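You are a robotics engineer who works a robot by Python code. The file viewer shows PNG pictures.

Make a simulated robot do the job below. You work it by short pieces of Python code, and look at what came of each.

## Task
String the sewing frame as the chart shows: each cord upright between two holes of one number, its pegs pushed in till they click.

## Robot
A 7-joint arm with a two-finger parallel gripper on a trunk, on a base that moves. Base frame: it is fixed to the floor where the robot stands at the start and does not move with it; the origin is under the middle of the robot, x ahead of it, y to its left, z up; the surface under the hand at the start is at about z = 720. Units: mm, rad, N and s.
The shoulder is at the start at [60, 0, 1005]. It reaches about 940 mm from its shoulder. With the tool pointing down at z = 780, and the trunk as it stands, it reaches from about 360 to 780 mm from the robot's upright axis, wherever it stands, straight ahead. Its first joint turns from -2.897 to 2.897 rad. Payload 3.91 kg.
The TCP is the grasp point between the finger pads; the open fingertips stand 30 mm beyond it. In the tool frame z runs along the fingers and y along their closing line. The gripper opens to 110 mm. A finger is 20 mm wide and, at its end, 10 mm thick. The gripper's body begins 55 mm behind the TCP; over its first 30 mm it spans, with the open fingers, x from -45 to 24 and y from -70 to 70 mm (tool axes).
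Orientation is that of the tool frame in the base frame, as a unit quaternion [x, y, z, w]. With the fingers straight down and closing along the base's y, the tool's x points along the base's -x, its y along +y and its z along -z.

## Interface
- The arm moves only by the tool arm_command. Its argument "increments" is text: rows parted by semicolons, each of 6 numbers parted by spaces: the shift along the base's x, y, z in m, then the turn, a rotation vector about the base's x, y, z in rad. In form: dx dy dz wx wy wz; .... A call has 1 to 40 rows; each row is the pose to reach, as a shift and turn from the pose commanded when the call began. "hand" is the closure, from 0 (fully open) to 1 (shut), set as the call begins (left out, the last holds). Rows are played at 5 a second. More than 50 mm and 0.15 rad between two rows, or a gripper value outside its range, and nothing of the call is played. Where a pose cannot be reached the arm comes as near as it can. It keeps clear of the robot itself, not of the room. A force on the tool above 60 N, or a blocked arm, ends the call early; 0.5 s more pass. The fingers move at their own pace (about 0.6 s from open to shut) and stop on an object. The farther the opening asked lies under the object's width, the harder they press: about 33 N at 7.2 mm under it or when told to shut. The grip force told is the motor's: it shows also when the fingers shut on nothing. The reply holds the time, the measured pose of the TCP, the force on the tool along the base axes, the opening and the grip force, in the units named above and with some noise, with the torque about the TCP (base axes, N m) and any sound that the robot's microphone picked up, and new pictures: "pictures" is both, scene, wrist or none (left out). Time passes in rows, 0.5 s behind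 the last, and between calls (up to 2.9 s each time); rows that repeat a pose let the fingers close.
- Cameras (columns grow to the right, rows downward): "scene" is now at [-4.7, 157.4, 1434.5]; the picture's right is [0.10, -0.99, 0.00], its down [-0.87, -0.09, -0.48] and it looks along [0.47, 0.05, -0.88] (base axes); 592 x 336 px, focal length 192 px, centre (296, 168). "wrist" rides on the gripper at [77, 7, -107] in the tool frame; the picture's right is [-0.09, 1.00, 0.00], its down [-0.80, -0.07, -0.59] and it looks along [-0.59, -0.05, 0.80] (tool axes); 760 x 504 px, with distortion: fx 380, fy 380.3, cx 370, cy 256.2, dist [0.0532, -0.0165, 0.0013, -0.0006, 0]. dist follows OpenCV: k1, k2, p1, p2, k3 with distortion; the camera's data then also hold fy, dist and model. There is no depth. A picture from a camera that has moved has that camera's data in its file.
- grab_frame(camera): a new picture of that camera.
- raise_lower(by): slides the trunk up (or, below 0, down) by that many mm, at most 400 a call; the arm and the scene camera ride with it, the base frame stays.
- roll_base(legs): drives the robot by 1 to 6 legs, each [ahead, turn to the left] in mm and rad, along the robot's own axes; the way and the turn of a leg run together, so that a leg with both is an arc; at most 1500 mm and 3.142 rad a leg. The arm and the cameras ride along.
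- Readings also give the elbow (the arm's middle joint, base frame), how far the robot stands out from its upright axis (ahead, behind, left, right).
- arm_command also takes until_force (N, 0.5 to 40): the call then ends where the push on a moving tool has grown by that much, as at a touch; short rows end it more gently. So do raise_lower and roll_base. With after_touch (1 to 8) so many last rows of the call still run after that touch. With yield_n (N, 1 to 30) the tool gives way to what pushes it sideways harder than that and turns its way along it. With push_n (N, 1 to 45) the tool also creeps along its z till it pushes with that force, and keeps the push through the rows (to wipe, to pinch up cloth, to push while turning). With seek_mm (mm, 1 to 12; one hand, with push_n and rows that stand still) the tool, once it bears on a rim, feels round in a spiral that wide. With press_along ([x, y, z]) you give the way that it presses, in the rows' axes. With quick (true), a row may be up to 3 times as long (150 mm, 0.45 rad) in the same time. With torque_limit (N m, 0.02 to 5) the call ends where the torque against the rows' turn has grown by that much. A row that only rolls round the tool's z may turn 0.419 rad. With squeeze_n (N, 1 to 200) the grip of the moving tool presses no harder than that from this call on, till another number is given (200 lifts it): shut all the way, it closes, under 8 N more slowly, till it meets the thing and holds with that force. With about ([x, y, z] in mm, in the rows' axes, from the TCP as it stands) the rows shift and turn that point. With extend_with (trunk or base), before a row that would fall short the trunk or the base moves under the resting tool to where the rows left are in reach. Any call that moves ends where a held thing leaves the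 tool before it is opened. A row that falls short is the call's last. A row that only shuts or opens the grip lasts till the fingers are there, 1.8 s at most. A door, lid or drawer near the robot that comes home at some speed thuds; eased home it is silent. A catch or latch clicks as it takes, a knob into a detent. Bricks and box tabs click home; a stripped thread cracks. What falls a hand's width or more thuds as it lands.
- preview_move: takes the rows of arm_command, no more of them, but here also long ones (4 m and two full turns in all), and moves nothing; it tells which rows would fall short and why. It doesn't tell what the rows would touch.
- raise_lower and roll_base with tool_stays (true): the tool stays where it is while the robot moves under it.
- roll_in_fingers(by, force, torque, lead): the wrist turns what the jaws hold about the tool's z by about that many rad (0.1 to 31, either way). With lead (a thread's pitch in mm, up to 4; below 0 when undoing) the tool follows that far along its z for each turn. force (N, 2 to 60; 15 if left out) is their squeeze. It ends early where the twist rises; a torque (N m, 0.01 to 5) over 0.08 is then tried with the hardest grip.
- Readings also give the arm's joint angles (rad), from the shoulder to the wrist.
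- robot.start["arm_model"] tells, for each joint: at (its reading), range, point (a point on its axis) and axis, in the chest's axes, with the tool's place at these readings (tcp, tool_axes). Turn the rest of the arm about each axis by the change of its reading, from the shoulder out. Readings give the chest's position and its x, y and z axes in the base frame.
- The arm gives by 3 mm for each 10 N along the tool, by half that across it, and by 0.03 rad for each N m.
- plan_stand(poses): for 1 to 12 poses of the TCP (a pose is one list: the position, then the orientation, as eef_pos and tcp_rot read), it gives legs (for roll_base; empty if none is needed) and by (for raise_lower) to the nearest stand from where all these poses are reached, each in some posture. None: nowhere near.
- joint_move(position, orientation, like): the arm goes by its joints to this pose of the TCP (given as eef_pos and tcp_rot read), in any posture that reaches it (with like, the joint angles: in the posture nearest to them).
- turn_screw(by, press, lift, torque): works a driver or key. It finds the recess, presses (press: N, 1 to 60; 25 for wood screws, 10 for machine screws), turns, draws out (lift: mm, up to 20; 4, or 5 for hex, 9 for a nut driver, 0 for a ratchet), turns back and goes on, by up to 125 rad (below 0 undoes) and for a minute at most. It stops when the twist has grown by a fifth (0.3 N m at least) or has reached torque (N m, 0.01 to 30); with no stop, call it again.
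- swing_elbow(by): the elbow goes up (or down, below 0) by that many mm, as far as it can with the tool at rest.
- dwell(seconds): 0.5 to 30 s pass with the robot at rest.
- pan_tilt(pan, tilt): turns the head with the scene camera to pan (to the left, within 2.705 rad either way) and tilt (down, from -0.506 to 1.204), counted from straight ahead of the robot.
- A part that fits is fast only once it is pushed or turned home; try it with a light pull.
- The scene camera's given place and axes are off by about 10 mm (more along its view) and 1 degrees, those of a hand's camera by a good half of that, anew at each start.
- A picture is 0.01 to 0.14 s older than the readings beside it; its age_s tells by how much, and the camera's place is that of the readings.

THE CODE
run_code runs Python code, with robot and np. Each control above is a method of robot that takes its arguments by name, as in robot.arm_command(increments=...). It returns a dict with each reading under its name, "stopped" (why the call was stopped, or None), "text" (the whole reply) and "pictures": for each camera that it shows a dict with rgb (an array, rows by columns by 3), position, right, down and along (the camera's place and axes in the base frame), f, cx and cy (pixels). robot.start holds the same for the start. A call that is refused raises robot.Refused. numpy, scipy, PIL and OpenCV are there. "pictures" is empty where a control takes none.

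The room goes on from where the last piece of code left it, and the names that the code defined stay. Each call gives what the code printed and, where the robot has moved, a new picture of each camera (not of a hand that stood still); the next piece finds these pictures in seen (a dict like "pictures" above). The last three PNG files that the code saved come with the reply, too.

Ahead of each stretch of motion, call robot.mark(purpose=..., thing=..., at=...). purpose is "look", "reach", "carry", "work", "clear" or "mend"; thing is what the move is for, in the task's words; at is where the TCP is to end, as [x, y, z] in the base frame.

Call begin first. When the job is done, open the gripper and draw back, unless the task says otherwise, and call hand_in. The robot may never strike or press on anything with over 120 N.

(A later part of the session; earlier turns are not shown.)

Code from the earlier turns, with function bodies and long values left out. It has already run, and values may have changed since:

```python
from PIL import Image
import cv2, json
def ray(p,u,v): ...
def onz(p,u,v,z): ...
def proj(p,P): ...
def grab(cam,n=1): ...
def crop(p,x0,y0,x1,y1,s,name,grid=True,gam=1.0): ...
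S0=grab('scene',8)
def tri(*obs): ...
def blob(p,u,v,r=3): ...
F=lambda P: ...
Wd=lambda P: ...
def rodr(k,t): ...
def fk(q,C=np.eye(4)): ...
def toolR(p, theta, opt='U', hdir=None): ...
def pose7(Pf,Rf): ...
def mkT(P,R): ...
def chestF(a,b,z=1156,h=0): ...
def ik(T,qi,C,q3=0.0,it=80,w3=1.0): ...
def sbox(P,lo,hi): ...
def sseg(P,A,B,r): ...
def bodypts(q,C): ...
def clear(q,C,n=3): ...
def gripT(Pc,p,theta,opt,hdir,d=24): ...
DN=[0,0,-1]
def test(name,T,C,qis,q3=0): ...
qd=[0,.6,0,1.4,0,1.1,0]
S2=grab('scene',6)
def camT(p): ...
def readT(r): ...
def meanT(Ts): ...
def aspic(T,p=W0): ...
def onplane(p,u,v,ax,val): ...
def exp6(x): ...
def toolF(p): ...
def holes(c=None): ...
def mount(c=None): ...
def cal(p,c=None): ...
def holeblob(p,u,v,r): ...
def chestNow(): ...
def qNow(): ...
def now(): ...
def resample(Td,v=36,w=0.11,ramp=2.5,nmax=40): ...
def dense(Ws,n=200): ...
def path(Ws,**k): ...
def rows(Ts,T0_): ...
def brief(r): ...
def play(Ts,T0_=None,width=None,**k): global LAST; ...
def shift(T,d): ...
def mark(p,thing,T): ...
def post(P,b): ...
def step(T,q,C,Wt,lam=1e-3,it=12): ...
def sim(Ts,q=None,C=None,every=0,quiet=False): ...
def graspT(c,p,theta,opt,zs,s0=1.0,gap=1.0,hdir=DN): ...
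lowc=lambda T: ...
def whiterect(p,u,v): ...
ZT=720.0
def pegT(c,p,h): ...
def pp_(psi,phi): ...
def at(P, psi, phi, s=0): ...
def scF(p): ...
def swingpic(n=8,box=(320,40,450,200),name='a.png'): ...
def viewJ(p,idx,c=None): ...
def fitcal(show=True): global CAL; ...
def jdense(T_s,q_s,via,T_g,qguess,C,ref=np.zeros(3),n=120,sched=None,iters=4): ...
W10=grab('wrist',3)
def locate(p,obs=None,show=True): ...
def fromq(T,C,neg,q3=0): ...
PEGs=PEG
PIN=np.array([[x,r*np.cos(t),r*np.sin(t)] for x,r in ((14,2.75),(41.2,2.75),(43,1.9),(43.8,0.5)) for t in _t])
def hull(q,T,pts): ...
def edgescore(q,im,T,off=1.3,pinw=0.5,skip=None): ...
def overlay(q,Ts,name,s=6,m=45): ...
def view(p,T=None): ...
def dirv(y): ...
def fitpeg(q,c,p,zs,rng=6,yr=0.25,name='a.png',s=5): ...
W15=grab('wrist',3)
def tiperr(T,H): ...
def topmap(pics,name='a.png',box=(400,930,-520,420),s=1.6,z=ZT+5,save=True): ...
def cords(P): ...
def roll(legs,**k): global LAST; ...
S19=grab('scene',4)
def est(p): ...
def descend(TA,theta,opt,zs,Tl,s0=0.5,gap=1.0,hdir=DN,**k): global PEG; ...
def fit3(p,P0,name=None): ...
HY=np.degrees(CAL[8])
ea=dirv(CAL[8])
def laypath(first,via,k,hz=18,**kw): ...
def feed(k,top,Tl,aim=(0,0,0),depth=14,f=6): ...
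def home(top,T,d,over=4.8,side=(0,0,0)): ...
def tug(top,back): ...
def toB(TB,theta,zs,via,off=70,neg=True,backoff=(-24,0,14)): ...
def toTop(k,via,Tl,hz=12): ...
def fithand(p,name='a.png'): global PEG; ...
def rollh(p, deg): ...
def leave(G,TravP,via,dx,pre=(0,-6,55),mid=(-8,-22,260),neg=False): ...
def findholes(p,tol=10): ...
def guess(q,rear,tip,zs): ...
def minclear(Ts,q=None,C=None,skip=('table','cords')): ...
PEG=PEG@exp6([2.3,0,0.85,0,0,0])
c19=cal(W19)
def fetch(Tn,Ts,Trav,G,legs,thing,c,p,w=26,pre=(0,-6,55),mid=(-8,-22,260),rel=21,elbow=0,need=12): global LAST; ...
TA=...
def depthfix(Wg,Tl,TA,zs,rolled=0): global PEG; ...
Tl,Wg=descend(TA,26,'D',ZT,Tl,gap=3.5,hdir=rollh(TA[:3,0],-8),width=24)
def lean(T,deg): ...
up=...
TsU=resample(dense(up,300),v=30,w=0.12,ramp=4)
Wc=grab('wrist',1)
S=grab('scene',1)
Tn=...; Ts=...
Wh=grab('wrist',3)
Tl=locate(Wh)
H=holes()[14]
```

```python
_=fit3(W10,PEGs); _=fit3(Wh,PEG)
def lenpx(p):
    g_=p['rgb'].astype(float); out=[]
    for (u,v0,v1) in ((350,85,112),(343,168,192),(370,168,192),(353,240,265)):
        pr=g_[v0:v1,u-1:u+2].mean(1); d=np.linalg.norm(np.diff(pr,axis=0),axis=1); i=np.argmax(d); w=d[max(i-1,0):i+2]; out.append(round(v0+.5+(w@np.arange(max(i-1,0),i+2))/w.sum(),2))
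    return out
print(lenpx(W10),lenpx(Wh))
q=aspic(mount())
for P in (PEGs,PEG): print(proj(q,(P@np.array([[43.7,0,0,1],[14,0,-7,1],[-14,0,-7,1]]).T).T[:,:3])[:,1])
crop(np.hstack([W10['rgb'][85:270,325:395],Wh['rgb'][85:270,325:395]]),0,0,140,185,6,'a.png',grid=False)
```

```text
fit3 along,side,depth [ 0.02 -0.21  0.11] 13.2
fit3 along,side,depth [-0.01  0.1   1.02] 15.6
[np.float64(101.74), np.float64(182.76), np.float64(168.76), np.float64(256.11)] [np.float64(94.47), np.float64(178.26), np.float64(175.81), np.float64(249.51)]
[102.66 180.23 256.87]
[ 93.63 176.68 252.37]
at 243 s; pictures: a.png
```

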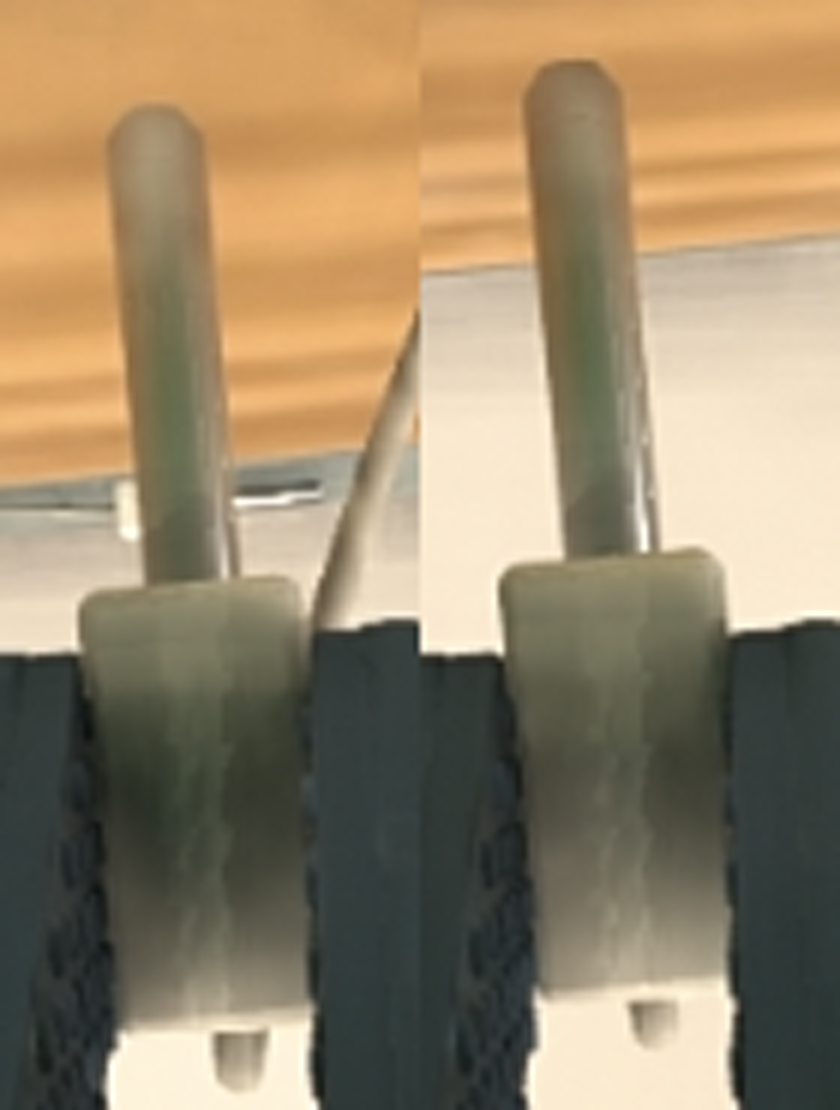

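```python
mark('work','white cord, lower peg into hole 15',at(H,180+HY,90,14))
ok,T,d=feed(15,0,Tl,aim=(-1.8,0.3,0))
if ok: r=home(0,T,d,over=4.0); W=grab('wrist',2); print(tiperr(est(W),H))
```

```text
t 245.4 pos [ 313.2 -140.6  813.9] F [-1.7 -0.5  2.8] M [-0.05  0.14 -0.03] w 12.8 33.3 q [ 0.99  1.36  0.53  2.13 -0.48 -1.03 -0.68] elb [  45. -309. 1205.] cz 1154.4 | None ["joints allow a turn about the tool's z of: [4.887, -4.363]"]
tip [ -1.91   0.74 -12.31]
t 246.9 pos [ 312.4 -140.8  796.5] F [-3.1  0.9 14. ] M [ 0.02 -0.08 -0.01] w 12.8 33.1 q [ 0.98  1.41  0.51  2.09 -0.51 -1.04 -0.67] elb [  48. -307. 1186.] cz 1154.8 | None ["joints allow a turn about the tool's z of: [4.887, -4.363]", 'heard: snap']
[ -1.85   0.92 -29.15]
at 247 s; pictures: scene, wrist
```

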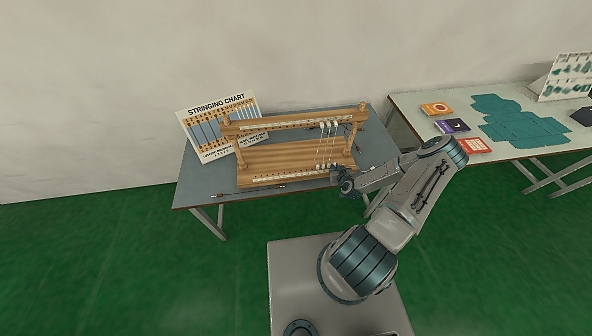

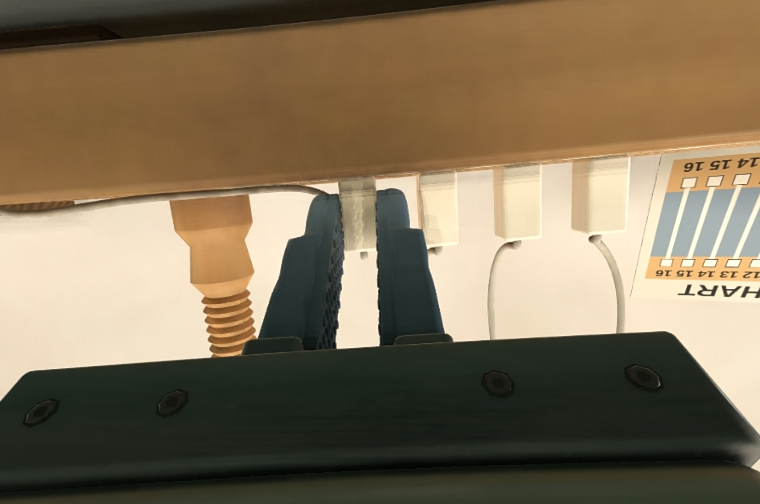

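```python
tug(0,6.8)
TB=pegT([320,-368,727],dirv(np.radians(-78)),DN)
Tn,Ts,GB=toB(TB,20,ZT,[[268,-180,835],[272,-275,845]],off=70); assert minclear(Ts)>=15
mark('reach','free peg of the white cord at 15',GB)
play([shift(Tn,[0,0,-0.8])]*3+Ts,Tn,width=21)
Wp=grab('wrist',3); Tl=est(Wp); print(proj(view(Wp,Tl),TB[:3,3]))
```

```text
t 247.6 pos [ 312.1 -140.7  796. ] F [-3.3  1.4 -1.9] M [0.11 0.17 0.04] w 12.8 32.8 q [ 0.99  1.4   0.52  2.1  -0.5  -1.02 -0.68] elb [  44. -311. 1188.] cz 1154.3 | None ["joints allow a turn about the tool's z of: [4.887, -4.363]"]
rows 18 end q [ 0.9   1.15  0.54  1.61  1.69 -0.69 -1.23] max dq 0.2 err 0.0 lim 0.28 ['wrist-postR 29@15', 'wrist-bar 33@17', 'fore-postR 36@15', 'fore-bar 40@17', 'flange-postR 43@15']
rows 4 end q [ 0.86  1.32  0.49  1.45  1.64 -0.65 -1.22] max dq 0.07 err 0.0 lim 0.74 ['wrist-postR 29@0', 'wrist-bar 34@0', 'fore-postR 36@0', 'cam-board 40@3', 'fore-bar 41@0']
t 252.5 pos [ 310.1 -346.1  824.3] F [-0.4 -0.3 -1.2] M [-0.01  0.   -0.03] w 21.1 0.0 q [ 0.84  1.12  0.46  1.61  1.74 -0.64 -1.23] elb [  72. -259. 1289.] cz 1154.8 | None ["joints allow a turn about the tool's z of: [4.887, -1.745]"]
[[372.03 122.04]]
at 253 s; pictures: scene, wrist
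```

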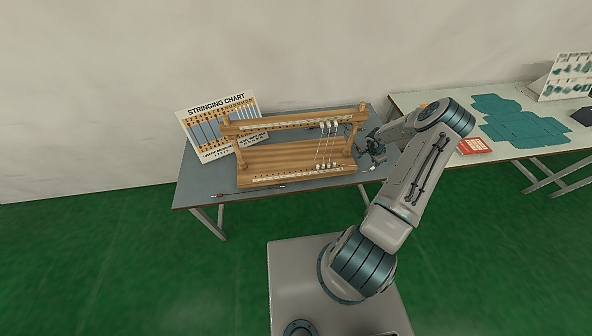

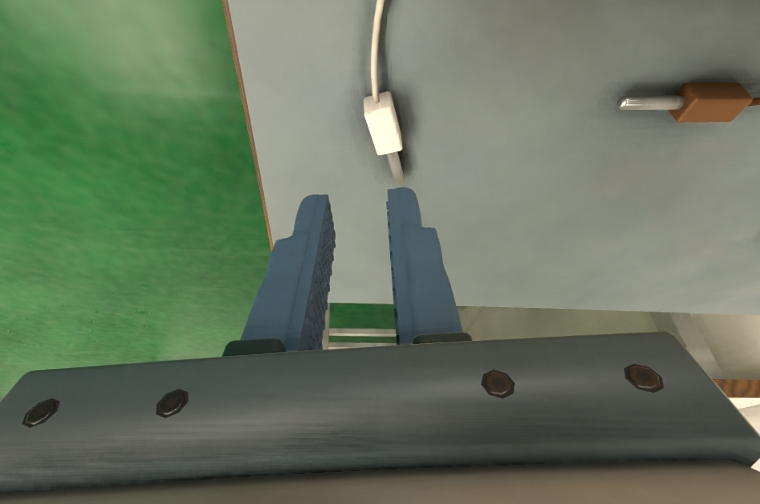

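```python
q=view(Wp,Tl); c_,p_=guess(q,(376,100),(398,183),ZT); TB=fitpeg(q,c_,p_,ZT,rng=3,yr=0.13,name='b.png',s=4)
G=graspT(TB[:3,3],TB[:3,0],20,'U',ZT); assert minclear(path([Tl,shift(G,[0,0,20]),G]))>=15
Tl,Wg=descend(TB,20,'U',ZT,Tl,s0=-0.5,gap=1.2,width=28); depthfix(Wg,Tl,TB,ZT)
H=holes()[30]; Ts=toTop(15,[[305,-355,785],[283,-285,875],[288,-195,965],[310,-150,1025]],Tl)
```

```text
len 59.0
peg [ 325.89 -368.79  727.  ] yaw -67.5 score 15.68
t 254.0 pos [ 319.1 -357.4  751.9] F [-0.2  0.1  0.4] M [-0.   -0.04 -0.01] w 28.3 0.1 q [ 0.84  1.29  0.43  1.47  1.65 -0.54 -1.37] elb [  83. -271. 1227.] cz 1154.8 | None ["joints allow a turn about the tool's z of: [5.061, -1.571]"]
err [-1.83  0.97 -0.44] low 0.76
peg [ 324.43 -365.55  727.  ] yaw -67.8 score 13.91
in hand [ 0.23  1.35 26.85] [-0.94 -0.    0.34] s0 1.3
peg [ 324.43 -365.55  727.  ] yaw -67.8 score 13.91
fit3 along,side,depth [4.58 0.39 2.85] 17.2
depth fix 0.95 true low 1.7
rows 19 end q [ 0.49  0.41  0.21  1.98  0.06  0.44 -0.38] max dq 0.16 err 0.0 lim 0.44 ['cam-board 42@0', 'hand-board 43@0', 'wrist-postR 49@1', 'fore-postR 56@1', 'wrist-bar 58@1']
max cord span 248.0
at 254 s; pictures: scene, wrist, b.png, a.png
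```

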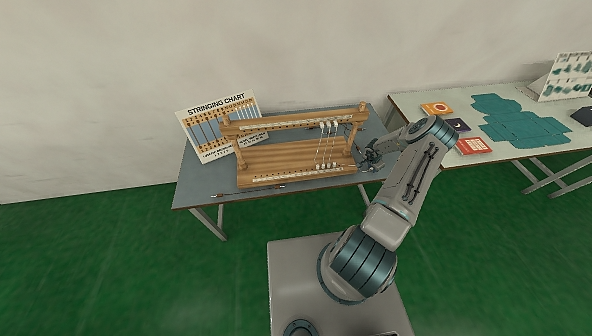

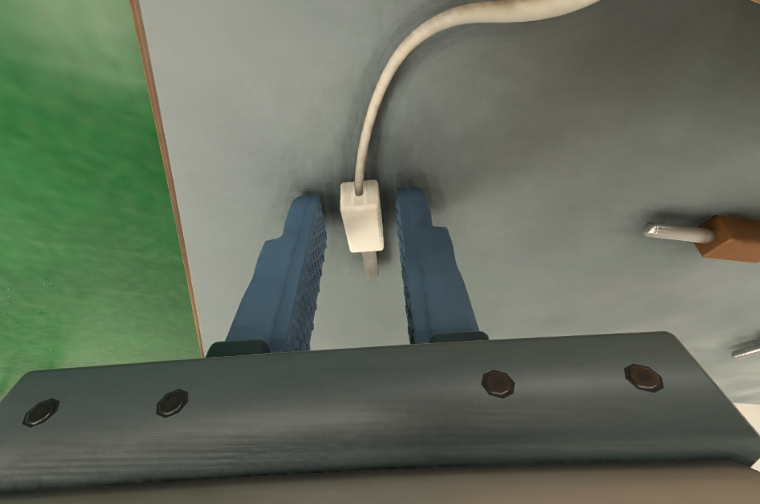

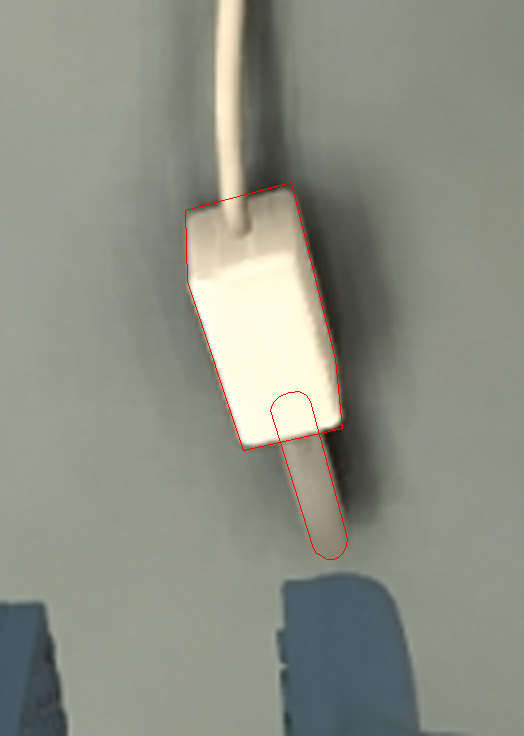

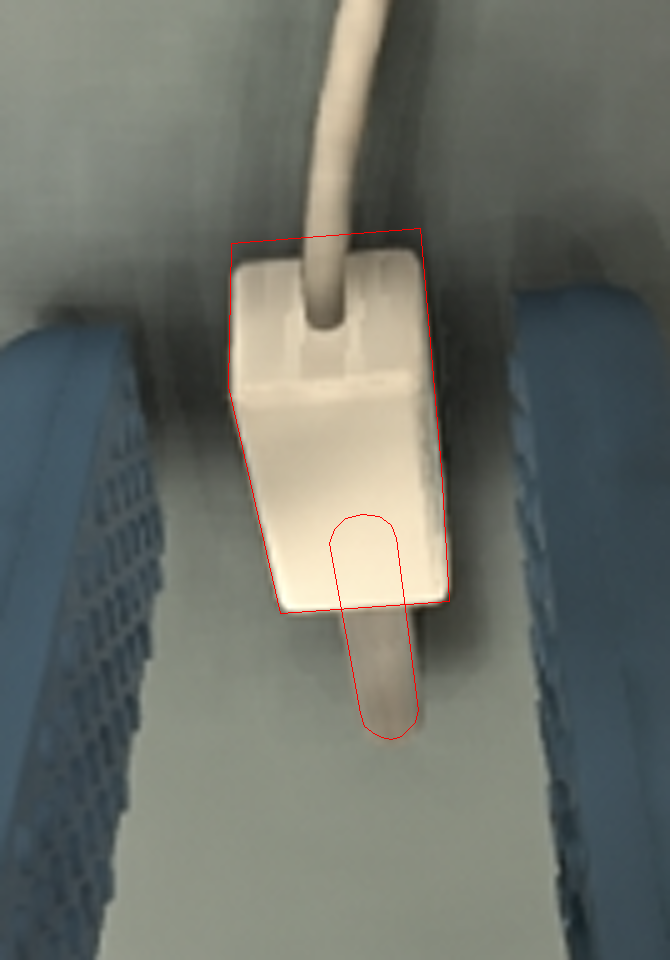

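```python
ZT=719.2
mark('carry','white cord, upper peg to hole 15',at(H,HY,0,14))
play([Tl]*4+Ts,Tl,width=0)
Wh=grab('wrist',3); Tl=locate(Wh); fithand(Wh); _=fit3(Wh,PEG); print(tiperr(Tl,H),tiperr(est(Wh),H),(Tl@PEG)[:3,0])
```

```text
t 259.2 pos [ 324.5 -143.1 1071.6] F [ 0.  -0.1 -0.4] M [-0.01  0.    0.01] w 12.9 32.6 q [ 0.3   0.4  -0.02  1.97  0.28  0.46 -0.57] elb [   3.  -55. 1491.] cz 1156.5 | None ["joints allow a turn about the tool's z of: [4.189, -3.665]"]
holes [10, 11] shift [ 0.96 -1.3  -0.5 ] [0.8  0.02 0.63] rms px 0.04
in hand along, side [ 2.4 -0. ] 14.81
fit3 along,side,depth [-1.85 -0.11 -1.84] 15.3
[-9.48 -2.32  0.84] [-9.86 -1.22  1.26] [ 1.    0.02 -0.  ]
at 259 s; pictures: scene, wrist, a.png
```

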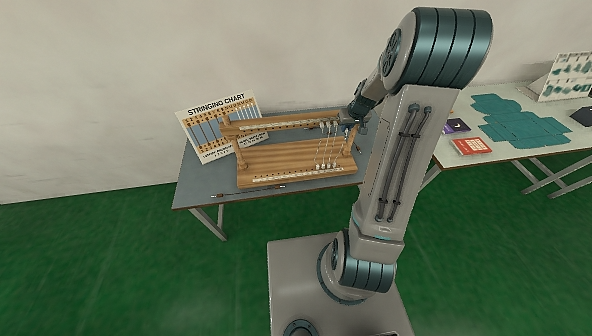

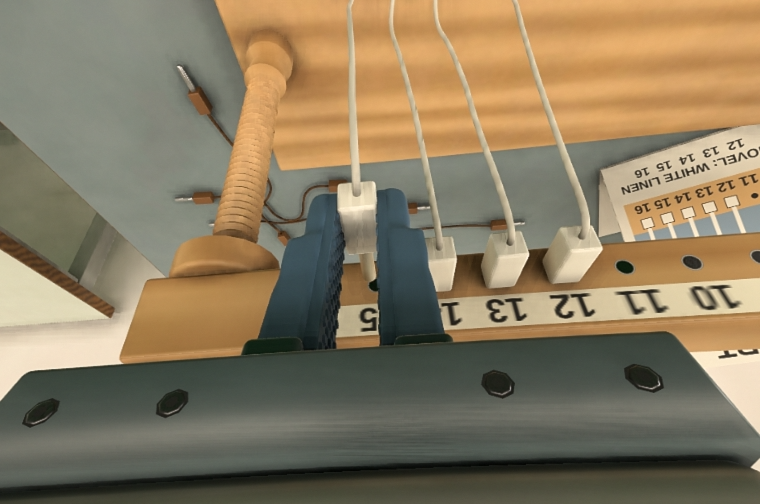

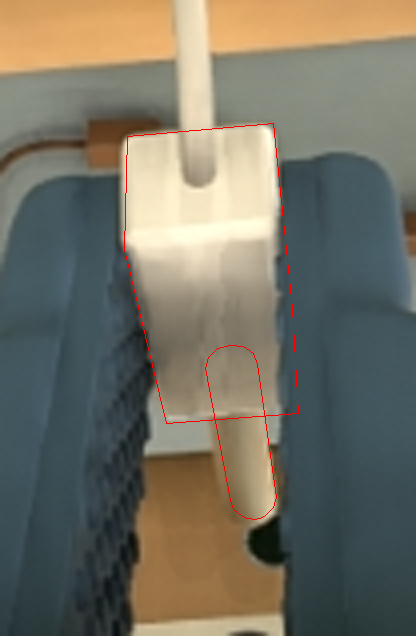

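```python
def ringpic(W,T,H,top=1,name='a.png'):
    q=view(W,T); c=proj(q,H)[0].astype(int); x0,y0=c[0]-30,max(c[1]-35,0); a=cv2.resize(W['rgb'][y0:y0+60,x0:x0+60],None,fx=14,fy=14,interpolation=cv2.INTER_CUBIC); a=(255*(a/255.)**.75).astype(np.uint8).copy(); t=np.linspace(0,2*np.pi,30)
    for h,cl in ((proj(q,H+3.6*(np.c_[0*t,np.cos(t),np.sin(t)] if top else np.c_[np.cos(t),np.sin(t),0*t])),(0,255,0)),(hull(q,T@PEG,PIN),(255,0,0))): cv2.polylines(a,[((h-[x0,y0]+.5)*14).astype(np.int32)],True,cl,1)
    Image.fromarray(a).save(name); print('origin',x0,y0,'hole px',proj(q,H))
ringpic(Wh,Tl,H)
```

```text
origin 346 249 hole px [[376.04 284.63]]
at 259 s; pictures: a.png
```

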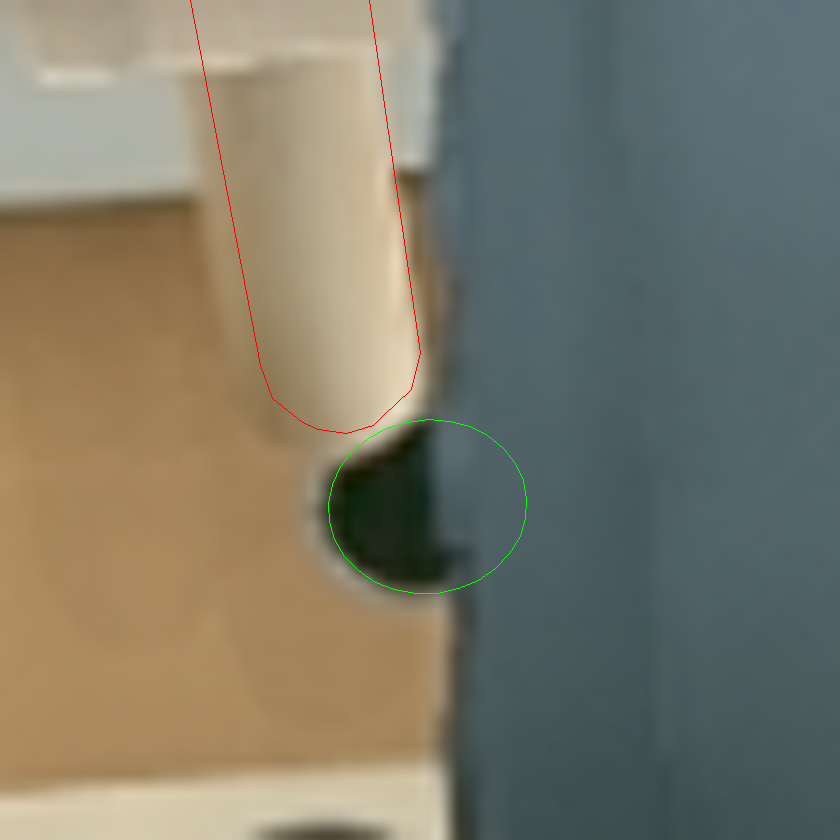

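```python
mark('work','white cord, upper peg into hole 15',at(H,HY,0,14))
ok,T,d=feed(15,1,Tl,aim=(0,0.6,0.2))
if ok: r=home(1,T,d,over=4.5); W=grab('wrist',2); print(tiperr(locate(W),H))
```

```text
t 260.9 pos [ 346.5 -140.1 1069.9] F [-2.4 -2.3 -1.7] M [-0.08  0.18 -0.14] w 12.9 32.6 q [ 0.27  0.45 -0.03  1.9   0.27  0.48 -0.55] elb [  18.  -58. 1483.] cz 1156.5 | None ["joints allow a turn about the tool's z of: [4.189, -3.665]"]
holes [10, 11] shift [ 1.27 -0.82  0.35] [ 0.31 -0.16  0.67] rms px 0.03
tip [12.97  0.71 -1.05]
t 262.6 pos [ 365.  -140.6 1069.7] F [-12.1  -2.3   0.5] M [-0.06  0.26 -0.02] w 12.9 32.8 q [ 0.24  0.49 -0.05  1.83  0.25  0.52 -0.51] elb [  30.  -57. 1476.] cz 1154.8 | None ["joints allow a turn about the tool's z of: [4.189, -3.491]", 'heard: snap']
holes [11] shift [-0.07 -0.12 -0.24] [ 0.11  0.03 -0.07] rms px 0.0
[31.47  1.46 -1.27]
at 263 s; pictures: scene, wrist
```

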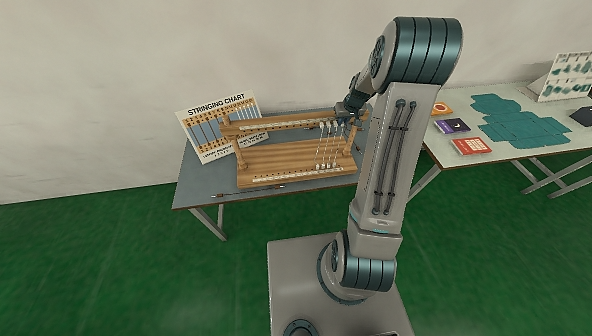

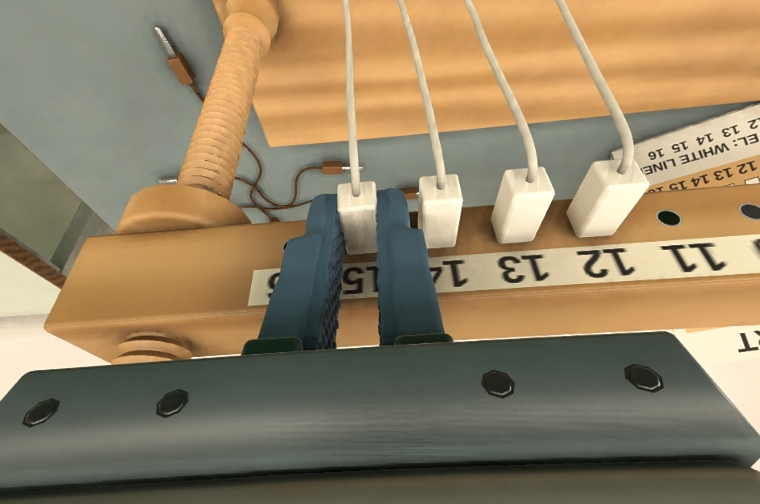

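```python
tug(1,7.8); STR=[12,13,14,15]
# chart's top right corner from the scene pictures, shifted by the scene camera's bias as seen on the foot corner
S_now=grab('scene',4)
def sceneT(p): return scF(p)
for pic,uv in ((S19,(253.5,121)),(S0,(205,76)),(S2,(253,91.5))): print(onplane(scF(pic),*uv,0,835))
print('foot by scene',onz(scF(S2),270,141.5,720),' by wrist',onz(c19,396,105,720),onz(c19,511,43,720))
# right edge of the sheet from two wrist views: intersect with the upright plane through the foot's right edge
f0=onz(c19,396,105,720); f1=onz(c19,511,43,720); u_=(f1-f0)/np.linalg.norm(f1-f0); n_=np.cross(u_,[0,0,1])
for c,uv in ((c19,(494,2)),(cal(W15),(600,333)),(cal(W10),(584,312))):
    o_,d_=ray(c,*uv); print((o_+d_*((f0-o_)@n_)/(d_@n_)).round())
print(tri((cal(W10),584,312),(scF(S19),253.5,121)),tri((cal(W10),584,312),(scF(S0),205,76)))
```

```text
t 263.3 pos [ 364.6 -140.6 1069.2] F [ 6.1 -2.4 -0.9] M [-0.1   0.01 -0.05] w 12.9 33.0 q [ 0.25  0.48 -0.04  1.85  0.26  0.49 -0.52] elb [  26.  -52. 1478.] cz 1156.4 | None ["joints allow a turn about the tool's z of: [4.189, -3.665]"]
[835.   236.03 939.24]
[835.   228.05 939.03]
[835.   233.53 950.45]
foot by scene [650.75 174.32 720.  ]  by wrist [653.34 194.42 720.  ] [830.34 264.48 720.  ]
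[753. 234. 905.]
[645. 191. 975.]
[775. 243. 983.]
(array([775.69, 235.28, 984.45]), [7.2, 7.2]) (array([761.4 , 227.33, 981.72]), [8.3, 8.3])
at 263 s; pictures: scene, wrist
```

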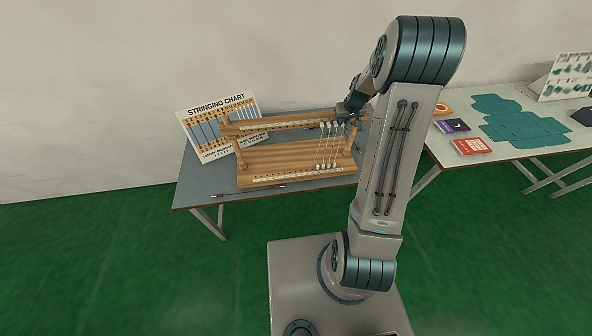

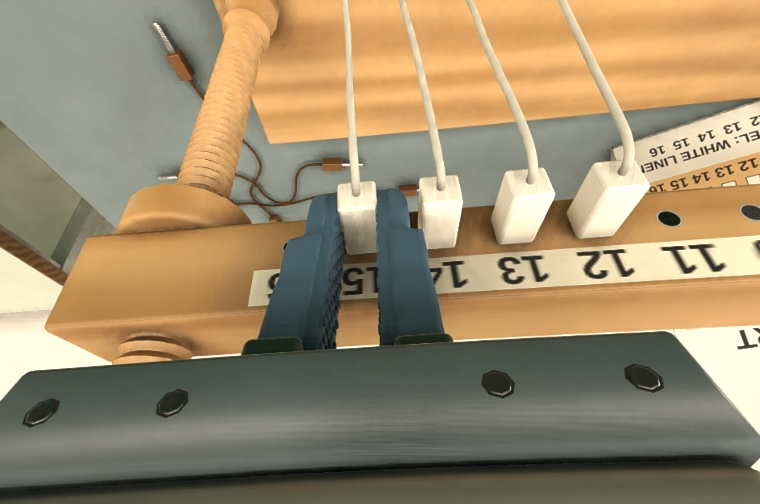

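```python
CH=[np.array(v,float) for v in ([653,194,720],[777,243,985],[498,584,720],[622,633,985])]
def rollax(p,deg,h=DN): return rodr(np.array(p,float)/np.linalg.norm(p),np.radians(deg))@np.array(h,float)
def dragT(c,tau,yaw,ro,gap):
    p=np.array([np.sin(np.radians(yaw)),np.cos(np.radians(yaw)),0]); return graspT(c,p,tau,'U',ZT,s0=0,gap=gap,hdir=rollax(p,ro))
C=chestF(138,0,1156); res=[]
for tau in (0,10,20,30):
  for yaw in (0,10,20):
    for ro in (-10,-14,-18):
      for opt in 'UD':
        p=np.array([np.sin(np.radians(yaw)),np.cos(np.radians(yaw)),0]); T=graspT([864,266],p,tau,opt,ZT,s0=0,gap=5,hdir=rollax(p,ro)); q,e=ik(T,qd,C,it=40)
        cl=[c for c in clear(q,C,10) if c[2]!='table' and c[1]!='plate']
        if e<1: res.append((cl[0][0],tau,yaw,ro,opt,q.round(2),cl[:3]))
for r in sorted(res,key=lambda x:-x[0])[:14]: print(r)
```

```text
(16, 30, 10, -14, 'D', array([-0.26,  1.39, -0.  ,  1.12,  1.13,  0.42,  0.93]), [(16, 'hand', 'wall'), (20, 'wrist', 'chart'), (25, 'fore', 'chart')])
(15, 30, 10, -14, 'U', array([-0.26,  1.39, -0.  ,  1.12,  1.13,  0.42, -2.21]), [(15, 'hand', 'wall'), (20, 'wrist', 'chart'), (25, 'fore', 'chart')])
(12, 30, 0, -18, 'U', array([-0.24,  1.41, -0.  ,  1.09,  1.15,  0.48, -2.42]), [(12, 'hand', 'wall'), (27, 'upper', 'bar'), (32, 'wrist', 'chart')])
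(12, 30, 10, -18, 'U', array([-0.27,  1.37, -0.  ,  1.18,  1.35,  0.35, -2.46]), [(12, 'wrist', 'chart'), (19, 'fore', 'chart'), (23, 'flange', 'chart')])
(12, 30, 10, -18, 'D', array([-0.27,  1.37, -0.  ,  1.18,  1.35,  0.35,  0.69]), [(12, 'wrist', 'chart'), (19, 'fore', 'chart'), (23, 'flange', 'chart')])
(10, 30, 10, -10, 'D', array([-0.25,  1.41, -0.  ,  1.05,  0.97,  0.5 ,  1.12]), [(10, 'hand', 'wall'), (26, 'upper', 'bar'), (27, 'cam', 'wall')])
(10, 30, 20, -10, 'U', array([-0.28,  1.38,  0.  ,  1.14,  1.1 ,  0.37, -1.99]), [(10, 'wrist', 'chart'), (11, 'hand', 'wall'), (16, 'fore', 'chart')])
(10, 30, 20, -10, 'D', array([-0.28,  1.38, -0.  ,  1.14,  1.1 ,  0.37,  1.16]), [(10, 'wrist', 'chart'), (15, 'hand', 'wall'), (16, 'fore', 'chart')])
(9, 30, 0, -18, 'D', array([-0.24,  1.41, -0.  ,  1.09,  1.15,  0.48,  0.72]), [(9, 'hand', 'wall'), (27, 'upper', 'bar'), (32, 'wrist', 'chart')])
(8, 30, 10, -10, 'U', array([-0.25,  1.41, -0.  ,  1.05,  0.97,  0.5 , -2.02]), [(8, 'hand', 'wall'), (26, 'upper', 'bar'), (29, 'wrist', 'chart')])
(7, 30, 0, -14, 'U', array([-0.24,  1.43, -0.  ,  1.02,  0.98,  0.55, -2.22]), [(7, 'hand', 'wall'), (23, 'upper', 'bar'), (29, 'flange', 'wall')])
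(5, 20, 0, -14, 'U', array([-0.29,  1.41,  0.  ,  1.01,  0.63,  0.46, -1.85]), [(5, 'fore', 'chart'), (6, 'wrist', 'chart'), (9, 'hand', 'wall')])
(5, 20, 0, -14, 'D', array([-0.29,  1.41, -0.  ,  1.01,  0.63,  0.46,  1.29]), [(5, 'fore', 'chart'), (6, 'wrist', 'chart'), (8, 'hand', 'wall')])
(5, 30, 0, -14, 'D', array([-0.24,  1.43, -0.  ,  1.02,  0.98,  0.55,  0.92]), [(5, 'hand', 'wall'), (23, 'upper', 'bar'), (29, 'flange', 'wall')])
at 263 s; pictures: none, as the robot has not moved
```

```python
res=[]
for tau in (34,38,42):
  for yaw in (8,12,16):
    for ro in (-10,-12,-14):
        T=dragT([864,268],tau,yaw,ro,5); q,e=ik(T,qd,C,it=40); cl=[c for c in clear(q,C,10) if c[1]!='plate']
        if e<1: res.append((cl[0][0],tau,yaw,ro,q.round(2),cl[:4]))
for r in sorted(res,key=lambda x:-x[0])[:10]: print(r)
G=dragT([864,268],40,12,-12,5.2); dx=138-chestNow()[0,3]; print(dx)
Tn,Ts,Trav=leave(G,[400,-20,1190],[[350,-105,1150]],dx,pre=(-22,-55,55),mid=(-60,-170,230))
```

```text
(22, 42, 16, -14, array([-0.22,  1.41,  0.  ,  1.18,  1.63,  0.53, -2.65]), [(22, 'hand', 'wall'), (27, 'upper', 'bar'), (36, 'cam', 'table'), (40, 'hand', 'chart')])
(20, 38, 16, -14, array([-0.24,  1.39, -0.  ,  1.18,  1.54,  0.46, -2.55]), [(20, 'hand', 'wall'), (30, 'upper', 'bar'), (30, 'wrist', 'chart'), (37, 'flange', 'chart')])
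(20, 42, 12, -14, array([-0.21,  1.43, -0.  ,  1.13,  1.51,  0.57, -2.59]), [(20, 'hand', 'wall'), (23, 'upper', 'bar'), (36, 'cam', 'table'), (42, 'hand', 'chart')])
(18, 34, 16, -14, array([-0.26,  1.38, -0.  ,  1.18,  1.41,  0.39, -2.41]), [(18, 'hand', 'wall'), (18, 'wrist', 'chart'), (25, 'fore', 'chart'), (28, 'flange', 'chart')])
(18, 38, 12, -14, array([-0.23,  1.41, -0.  ,  1.14,  1.43,  0.5 , -2.5 ]), [(18, 'hand', 'wall'), (27, 'upper', 'bar'), (39, 'wrist', 'chart'), (43, 'hand', 'chart')])
(18, 42, 16, -12, array([-0.21,  1.42, -0.  ,  1.16,  1.55,  0.54, -2.55]), [(18, 'hand', 'wall'), (25, 'upper', 'bar'), (37, 'cam', 'table'), (42, 'hand', 'chart')])
(17, 34, 12, -14, array([-0.25,  1.4 , -0.  ,  1.14,  1.32,  0.44, -2.37]), [(17, 'hand', 'wall'), (27, 'wrist', 'chart'), (30, 'upper', 'bar'), (32, 'fore', 'chart')])
(17, 38, 16, -12, array([-0.23,  1.4 , -0.  ,  1.16,  1.45,  0.48, -2.44]), [(17, 'hand', 'wall'), (28, 'upper', 'bar'), (34, 'wrist', 'chart'), (40, 'fore', 'chart')])
(16, 34, 8, -14, array([-0.24,  1.41, -0.  ,  1.1 ,  1.23,  0.49, -2.35]), [(16, 'hand', 'wall'), (27, 'upper', 'bar'), (35, 'wrist', 'chart'), (39, 'flange', 'wall')])
(16, 42, 12, -12, array([-0.2 ,  1.44, -0.  ,  1.11,  1.44,  0.59, -2.5 ]), [(16, 'hand', 'wall'), (22, 'upper', 'bar'), (37, 'cam', 'table'), (41, 'flange', 'wall')])
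370.87639642737145
rows 14 end q [ 0.45  0.48  0.26  1.59  0.7   1.02 -2.03] max dq 0.17 err 0.0 lim 0.71 ['hand-postR 44@0', 'hand-bar 64@0', 'hand-cords 71@0', 'flange-bar 78@0', 'flange-cords 84@0']
rows 18 end q [-0.03  1.46  0.36  1.11  0.91  0.37 -2.26] max dq 0.1 err 0.0 lim 0.6 ['hand-wall 15@17', 'upper-bar 19@17', 'plate-cords 31@0', 'hand-chart 34@14', 'flange-wall 41@17']
at 263 s; pictures: none, as the robot has not moved
```

```python
G=dragT([864,267],40,14,-13,6.2); pre=(-25,-55,55); mid=(-65,-170,230)
Tn,Ts,Trav=leave(G,[400,-20,1190],[[350,-105,1150]],371,pre=pre,mid=mid)
mark('clear','white cord at 15',Trav); play([shift(Tn,ea*1.0)]*3+Ts,Tn,width=21)
mark('reach','white cord behind the chart',G); roll([[371,0]])
Tn=now(); Ts=path([Tn,shift(G,mid),shift(G,pre)],v=38); q=sim(Ts); sim(path([shift(G,pre),shift(G,[-3,-8,18]),G]),q); assert minclear(Ts)>=20
play(Ts,Tn,width=30)
Wp=grab('wrist',3); Tl=est(Wp); print(proj(view(Wp,Tl),[[864,268,726],[864,224,726]]))
```

```text
rows 14 end q [ 0.45  0.47  0.26  1.62  0.72  0.98 -2.04] max dq 0.17 err 0.0 lim 0.71 ['hand-postR 44@0', 'hand-bar 64@0', 'hand-cords 71@0', 'flange-bar 77@0', 'flange-cords 84@0']
rows 18 end q [-0.02  1.45  0.37  1.15  0.99  0.31 -2.35] max dq 0.1 err 0.0 lim 0.51 ['hand-wall 18@17', 'upper-bar 21@17', 'hand-chart 29@14', 'plate-cords 31@0', 'cam-table 43@17']
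t 267.2 pos [ 398.5  -19.2 1191.2] F [-1.3 -0.3 -0.1] M [-0.01 -0.02  0.04] w 20.8 0.0 q [ 0.63  0.5   0.51  1.63  0.58  0.92 -1.95] elb [   4. -108. 1475.] cz 1156.3 | None ["joints allow a turn about the tool's z of: [5.236, -2.269]"]
t 269.6 pos [ 768.4  -23.1 1189.9] F [0.1 0.2 0.2] M [ 0.    0.01 -0.02] w 20.8 0.1 q [ 0.63  0.5   0.51  1.63  0.58  0.92 -1.94] elb [ 376. -116. 1473.] cz 1155.8 | None []
base [ 135.84   -3.13 1155.8 ] -0.012
rows 15 end q [ 0.21  1.33  0.57  1.41  0.67  0.2  -2.21] max dq 0.09 err 0.0 lim 0.73 ['hand-chart 32@12', 'plate-cords 33@0', 'hand-wall 44@14', 'upper-bar 46@14', 'upper-cords 61@13']
rows 5 end q [ 0.04  1.49  0.5   1.14  0.66  0.25 -2.12] max dq 0.11 err 0.0 lim 0.57 ['upper-bar 14@4', 'hand-wall 18@4', 'hand-chart 28@2', 'plate-cords 33@0', 'cam-table 43@4']
t 273.1 pos [831.6 196.  809.7] F [ 0.2 -0.8 -0.5] M [-0.02  0.01  0.01] w 29.6 0.1 q [ 0.22  1.33  0.58  1.41  0.62  0.19 -2.16] elb [ 567.  -69. 1218.] cz 1155.6 | None ["joints allow a turn about the tool's z of: [5.585, -2.269]"]
[[371.82 144.37]
 [343.72  94.09]]
at 273 s; pictures: scene, wrist
```

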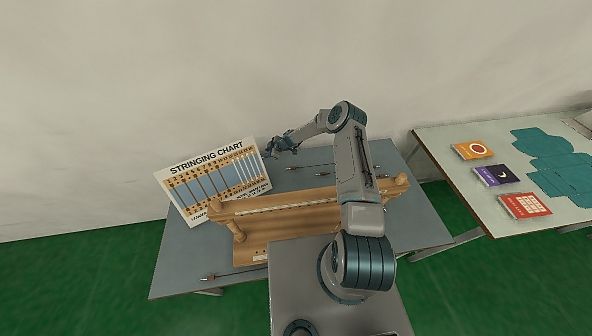

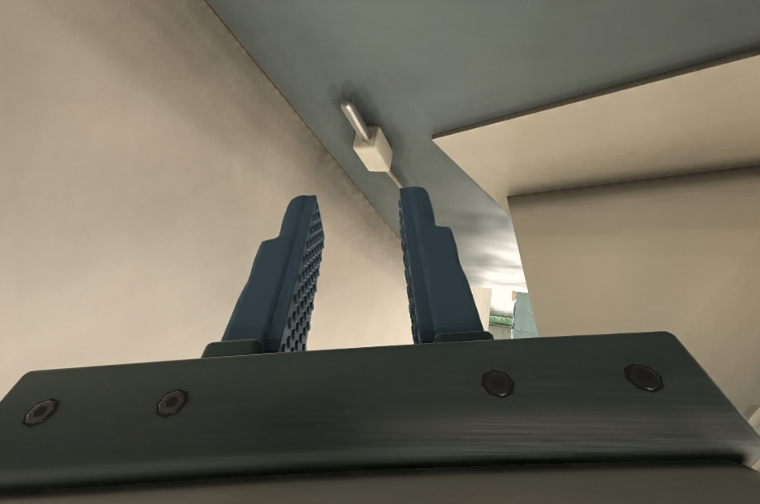

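```python
q=view(Wp,Tl); TA=fitpeg(q,[864,268],[0,-1,0],ZT,rng=6,yr=0.13,s=4)
print('foot corner',onz(q,432,140,ZT+2),'table edge',onz(q,207,2,ZT),onz(q,395,232,ZT))
LAST=robot.swing_elbow(by=22); brief(LAST)
Wp=grab('wrist',3); Tl=est(Wp); TA=fitpeg(view(Wp,Tl),TA[:3,3],TA[:3,0],ZT,rng=3,yr=0,name=None)
G=dragT(TA[:2,3]+[0,-1],40,14,-13,6.2); Ts=path([Tl,shift(G,[-4,-9,20]),G],v=20,ramp=3); sim(Ts)
```

```text
peg [864.81 273.67 726.2 ] yaw -88.3 score 13.95
foot corner [830.54 272.17 721.2 ] table edge [903.81 176.74 719.2 ] [898.11 454.52 719.2 ]
t 274.2 pos [831.3 195.8 809.8] F [ 1.3 -0.3  0.2] M [-0.   -0.01  0.  ] w 29.6 0.1 q [ 0.11  1.27  0.41  1.42  1.09  0.29 -2.51] elb [ 569.  -33. 1232.] cz 1155.8 | None []
peg [864.23 272.63 726.2 ] yaw -88.3 score 13.95
rows 7 end q [-0.06  1.45  0.34  1.13  1.04  0.33 -2.34] max dq 0.07 err 0.0 lim 0.5 ['hand-wall 18@5', 'upper-bar 20@6', 'hand-chart 24@2', 'plate-cords 33@0', 'wrist-chart 39@6']
at 274 s; pictures: scene, wrist, a.png
```

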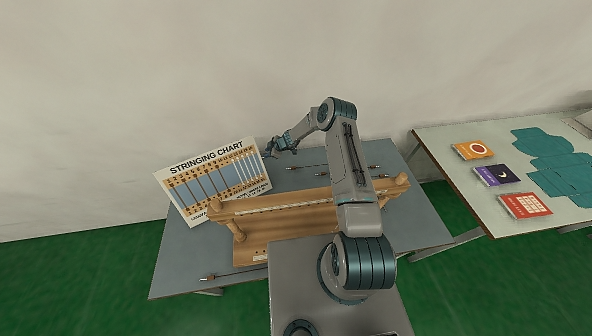

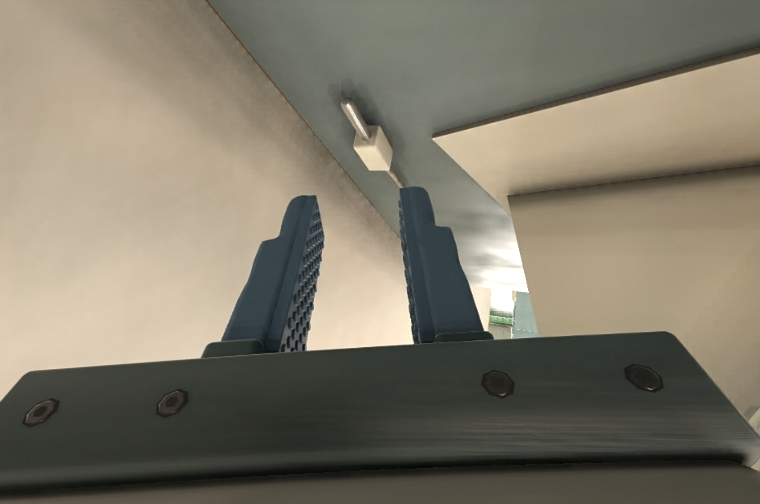

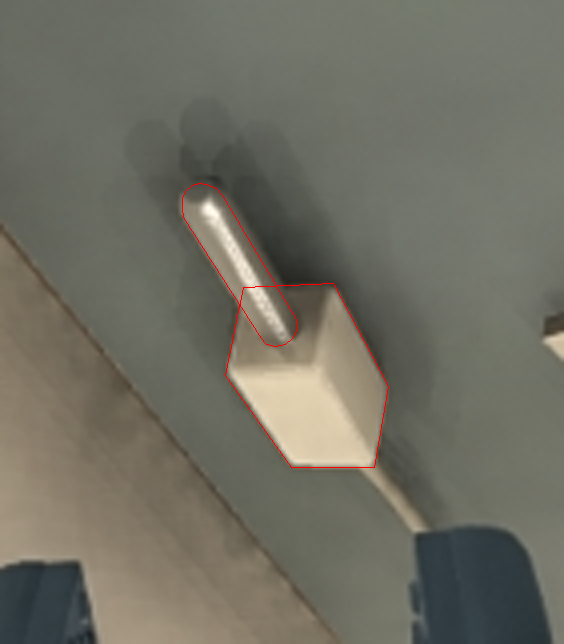

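```python
G=dragT([864.2,268.5],40,14,-13,6.0); Ts=path([Tl,shift(G,[-4,-9,20]),G],v=14,ramp=2)
play(Ts,Tl,until_force=6)
Wg=grab('wrist',3); Tl=est(Wg); print(Tl[:3,3]-G[:3,3]); TB=fitpeg(view(Wg,Tl),TA[:3,3],TA[:3,0],ZT,rng=4.5,yr=0,s=5); print((np.linalg.inv(Tl)@TB)[:3,3])
```

```text
t 278.3 pos [853.  252.  754.5] F [-0.6 -0.6  0.7] M [ 0.01 -0.02  0.  ] w 29.6 0.1 q [-0.06  1.44  0.31  1.14  1.08  0.34 -2.38] elb [ 575.   27. 1168.] cz 1156.3 | None ["joints allow a turn about the tool's z of: [5.411, -2.094]"]
[-1.61  0.04  0.39]
peg [863.64 274.53 726.2 ] yaw -91.1 score 11.64
[-1.16  1.68 38.17]
at 278 s; pictures: scene, wrist, a.png
```

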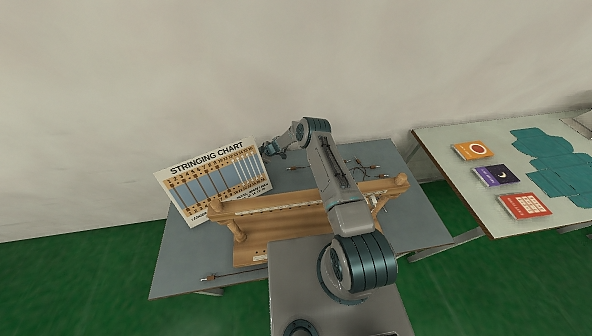

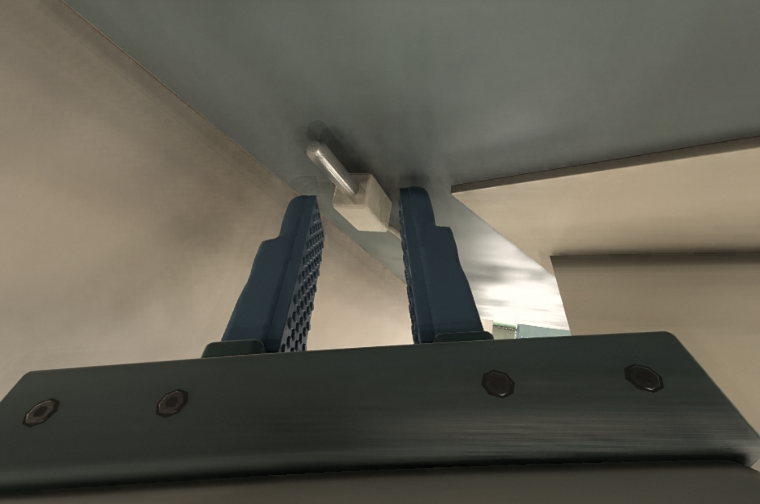

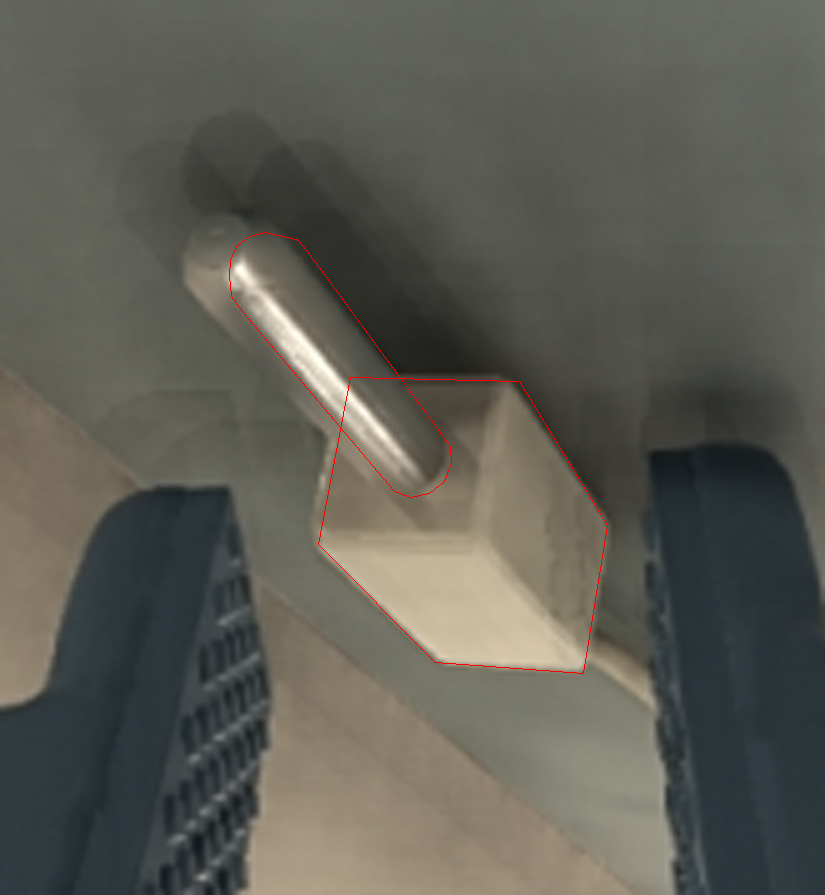

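```python
play([shift(Tl,[0.5,1.5,-0.6]),shift(Tl,[0.8,2,-1.2]),shift(Tl,[0.8,2,-1.2])],Tl,width=0)
Wg2=grab('wrist',3); Tl=est(Wg2); crop(Wg2,270,110,470,290,5,'a.png',gam=0.7)
```

```text
t 279.0 pos [855.1 251.5 753.7] F [-1.7 -2.7  4.9] M [-0.03  0.06  0.02] w 12.9 32.8 q [-0.07  1.44  0.31  1.13  1.08  0.34 -2.37] elb [ 579.   29. 1168.] cz 1156.3 | None ["joints allow a turn about the tool's z of: [5.411, -2.094]"]
at 279 s; pictures: scene, wrist, a.png
```

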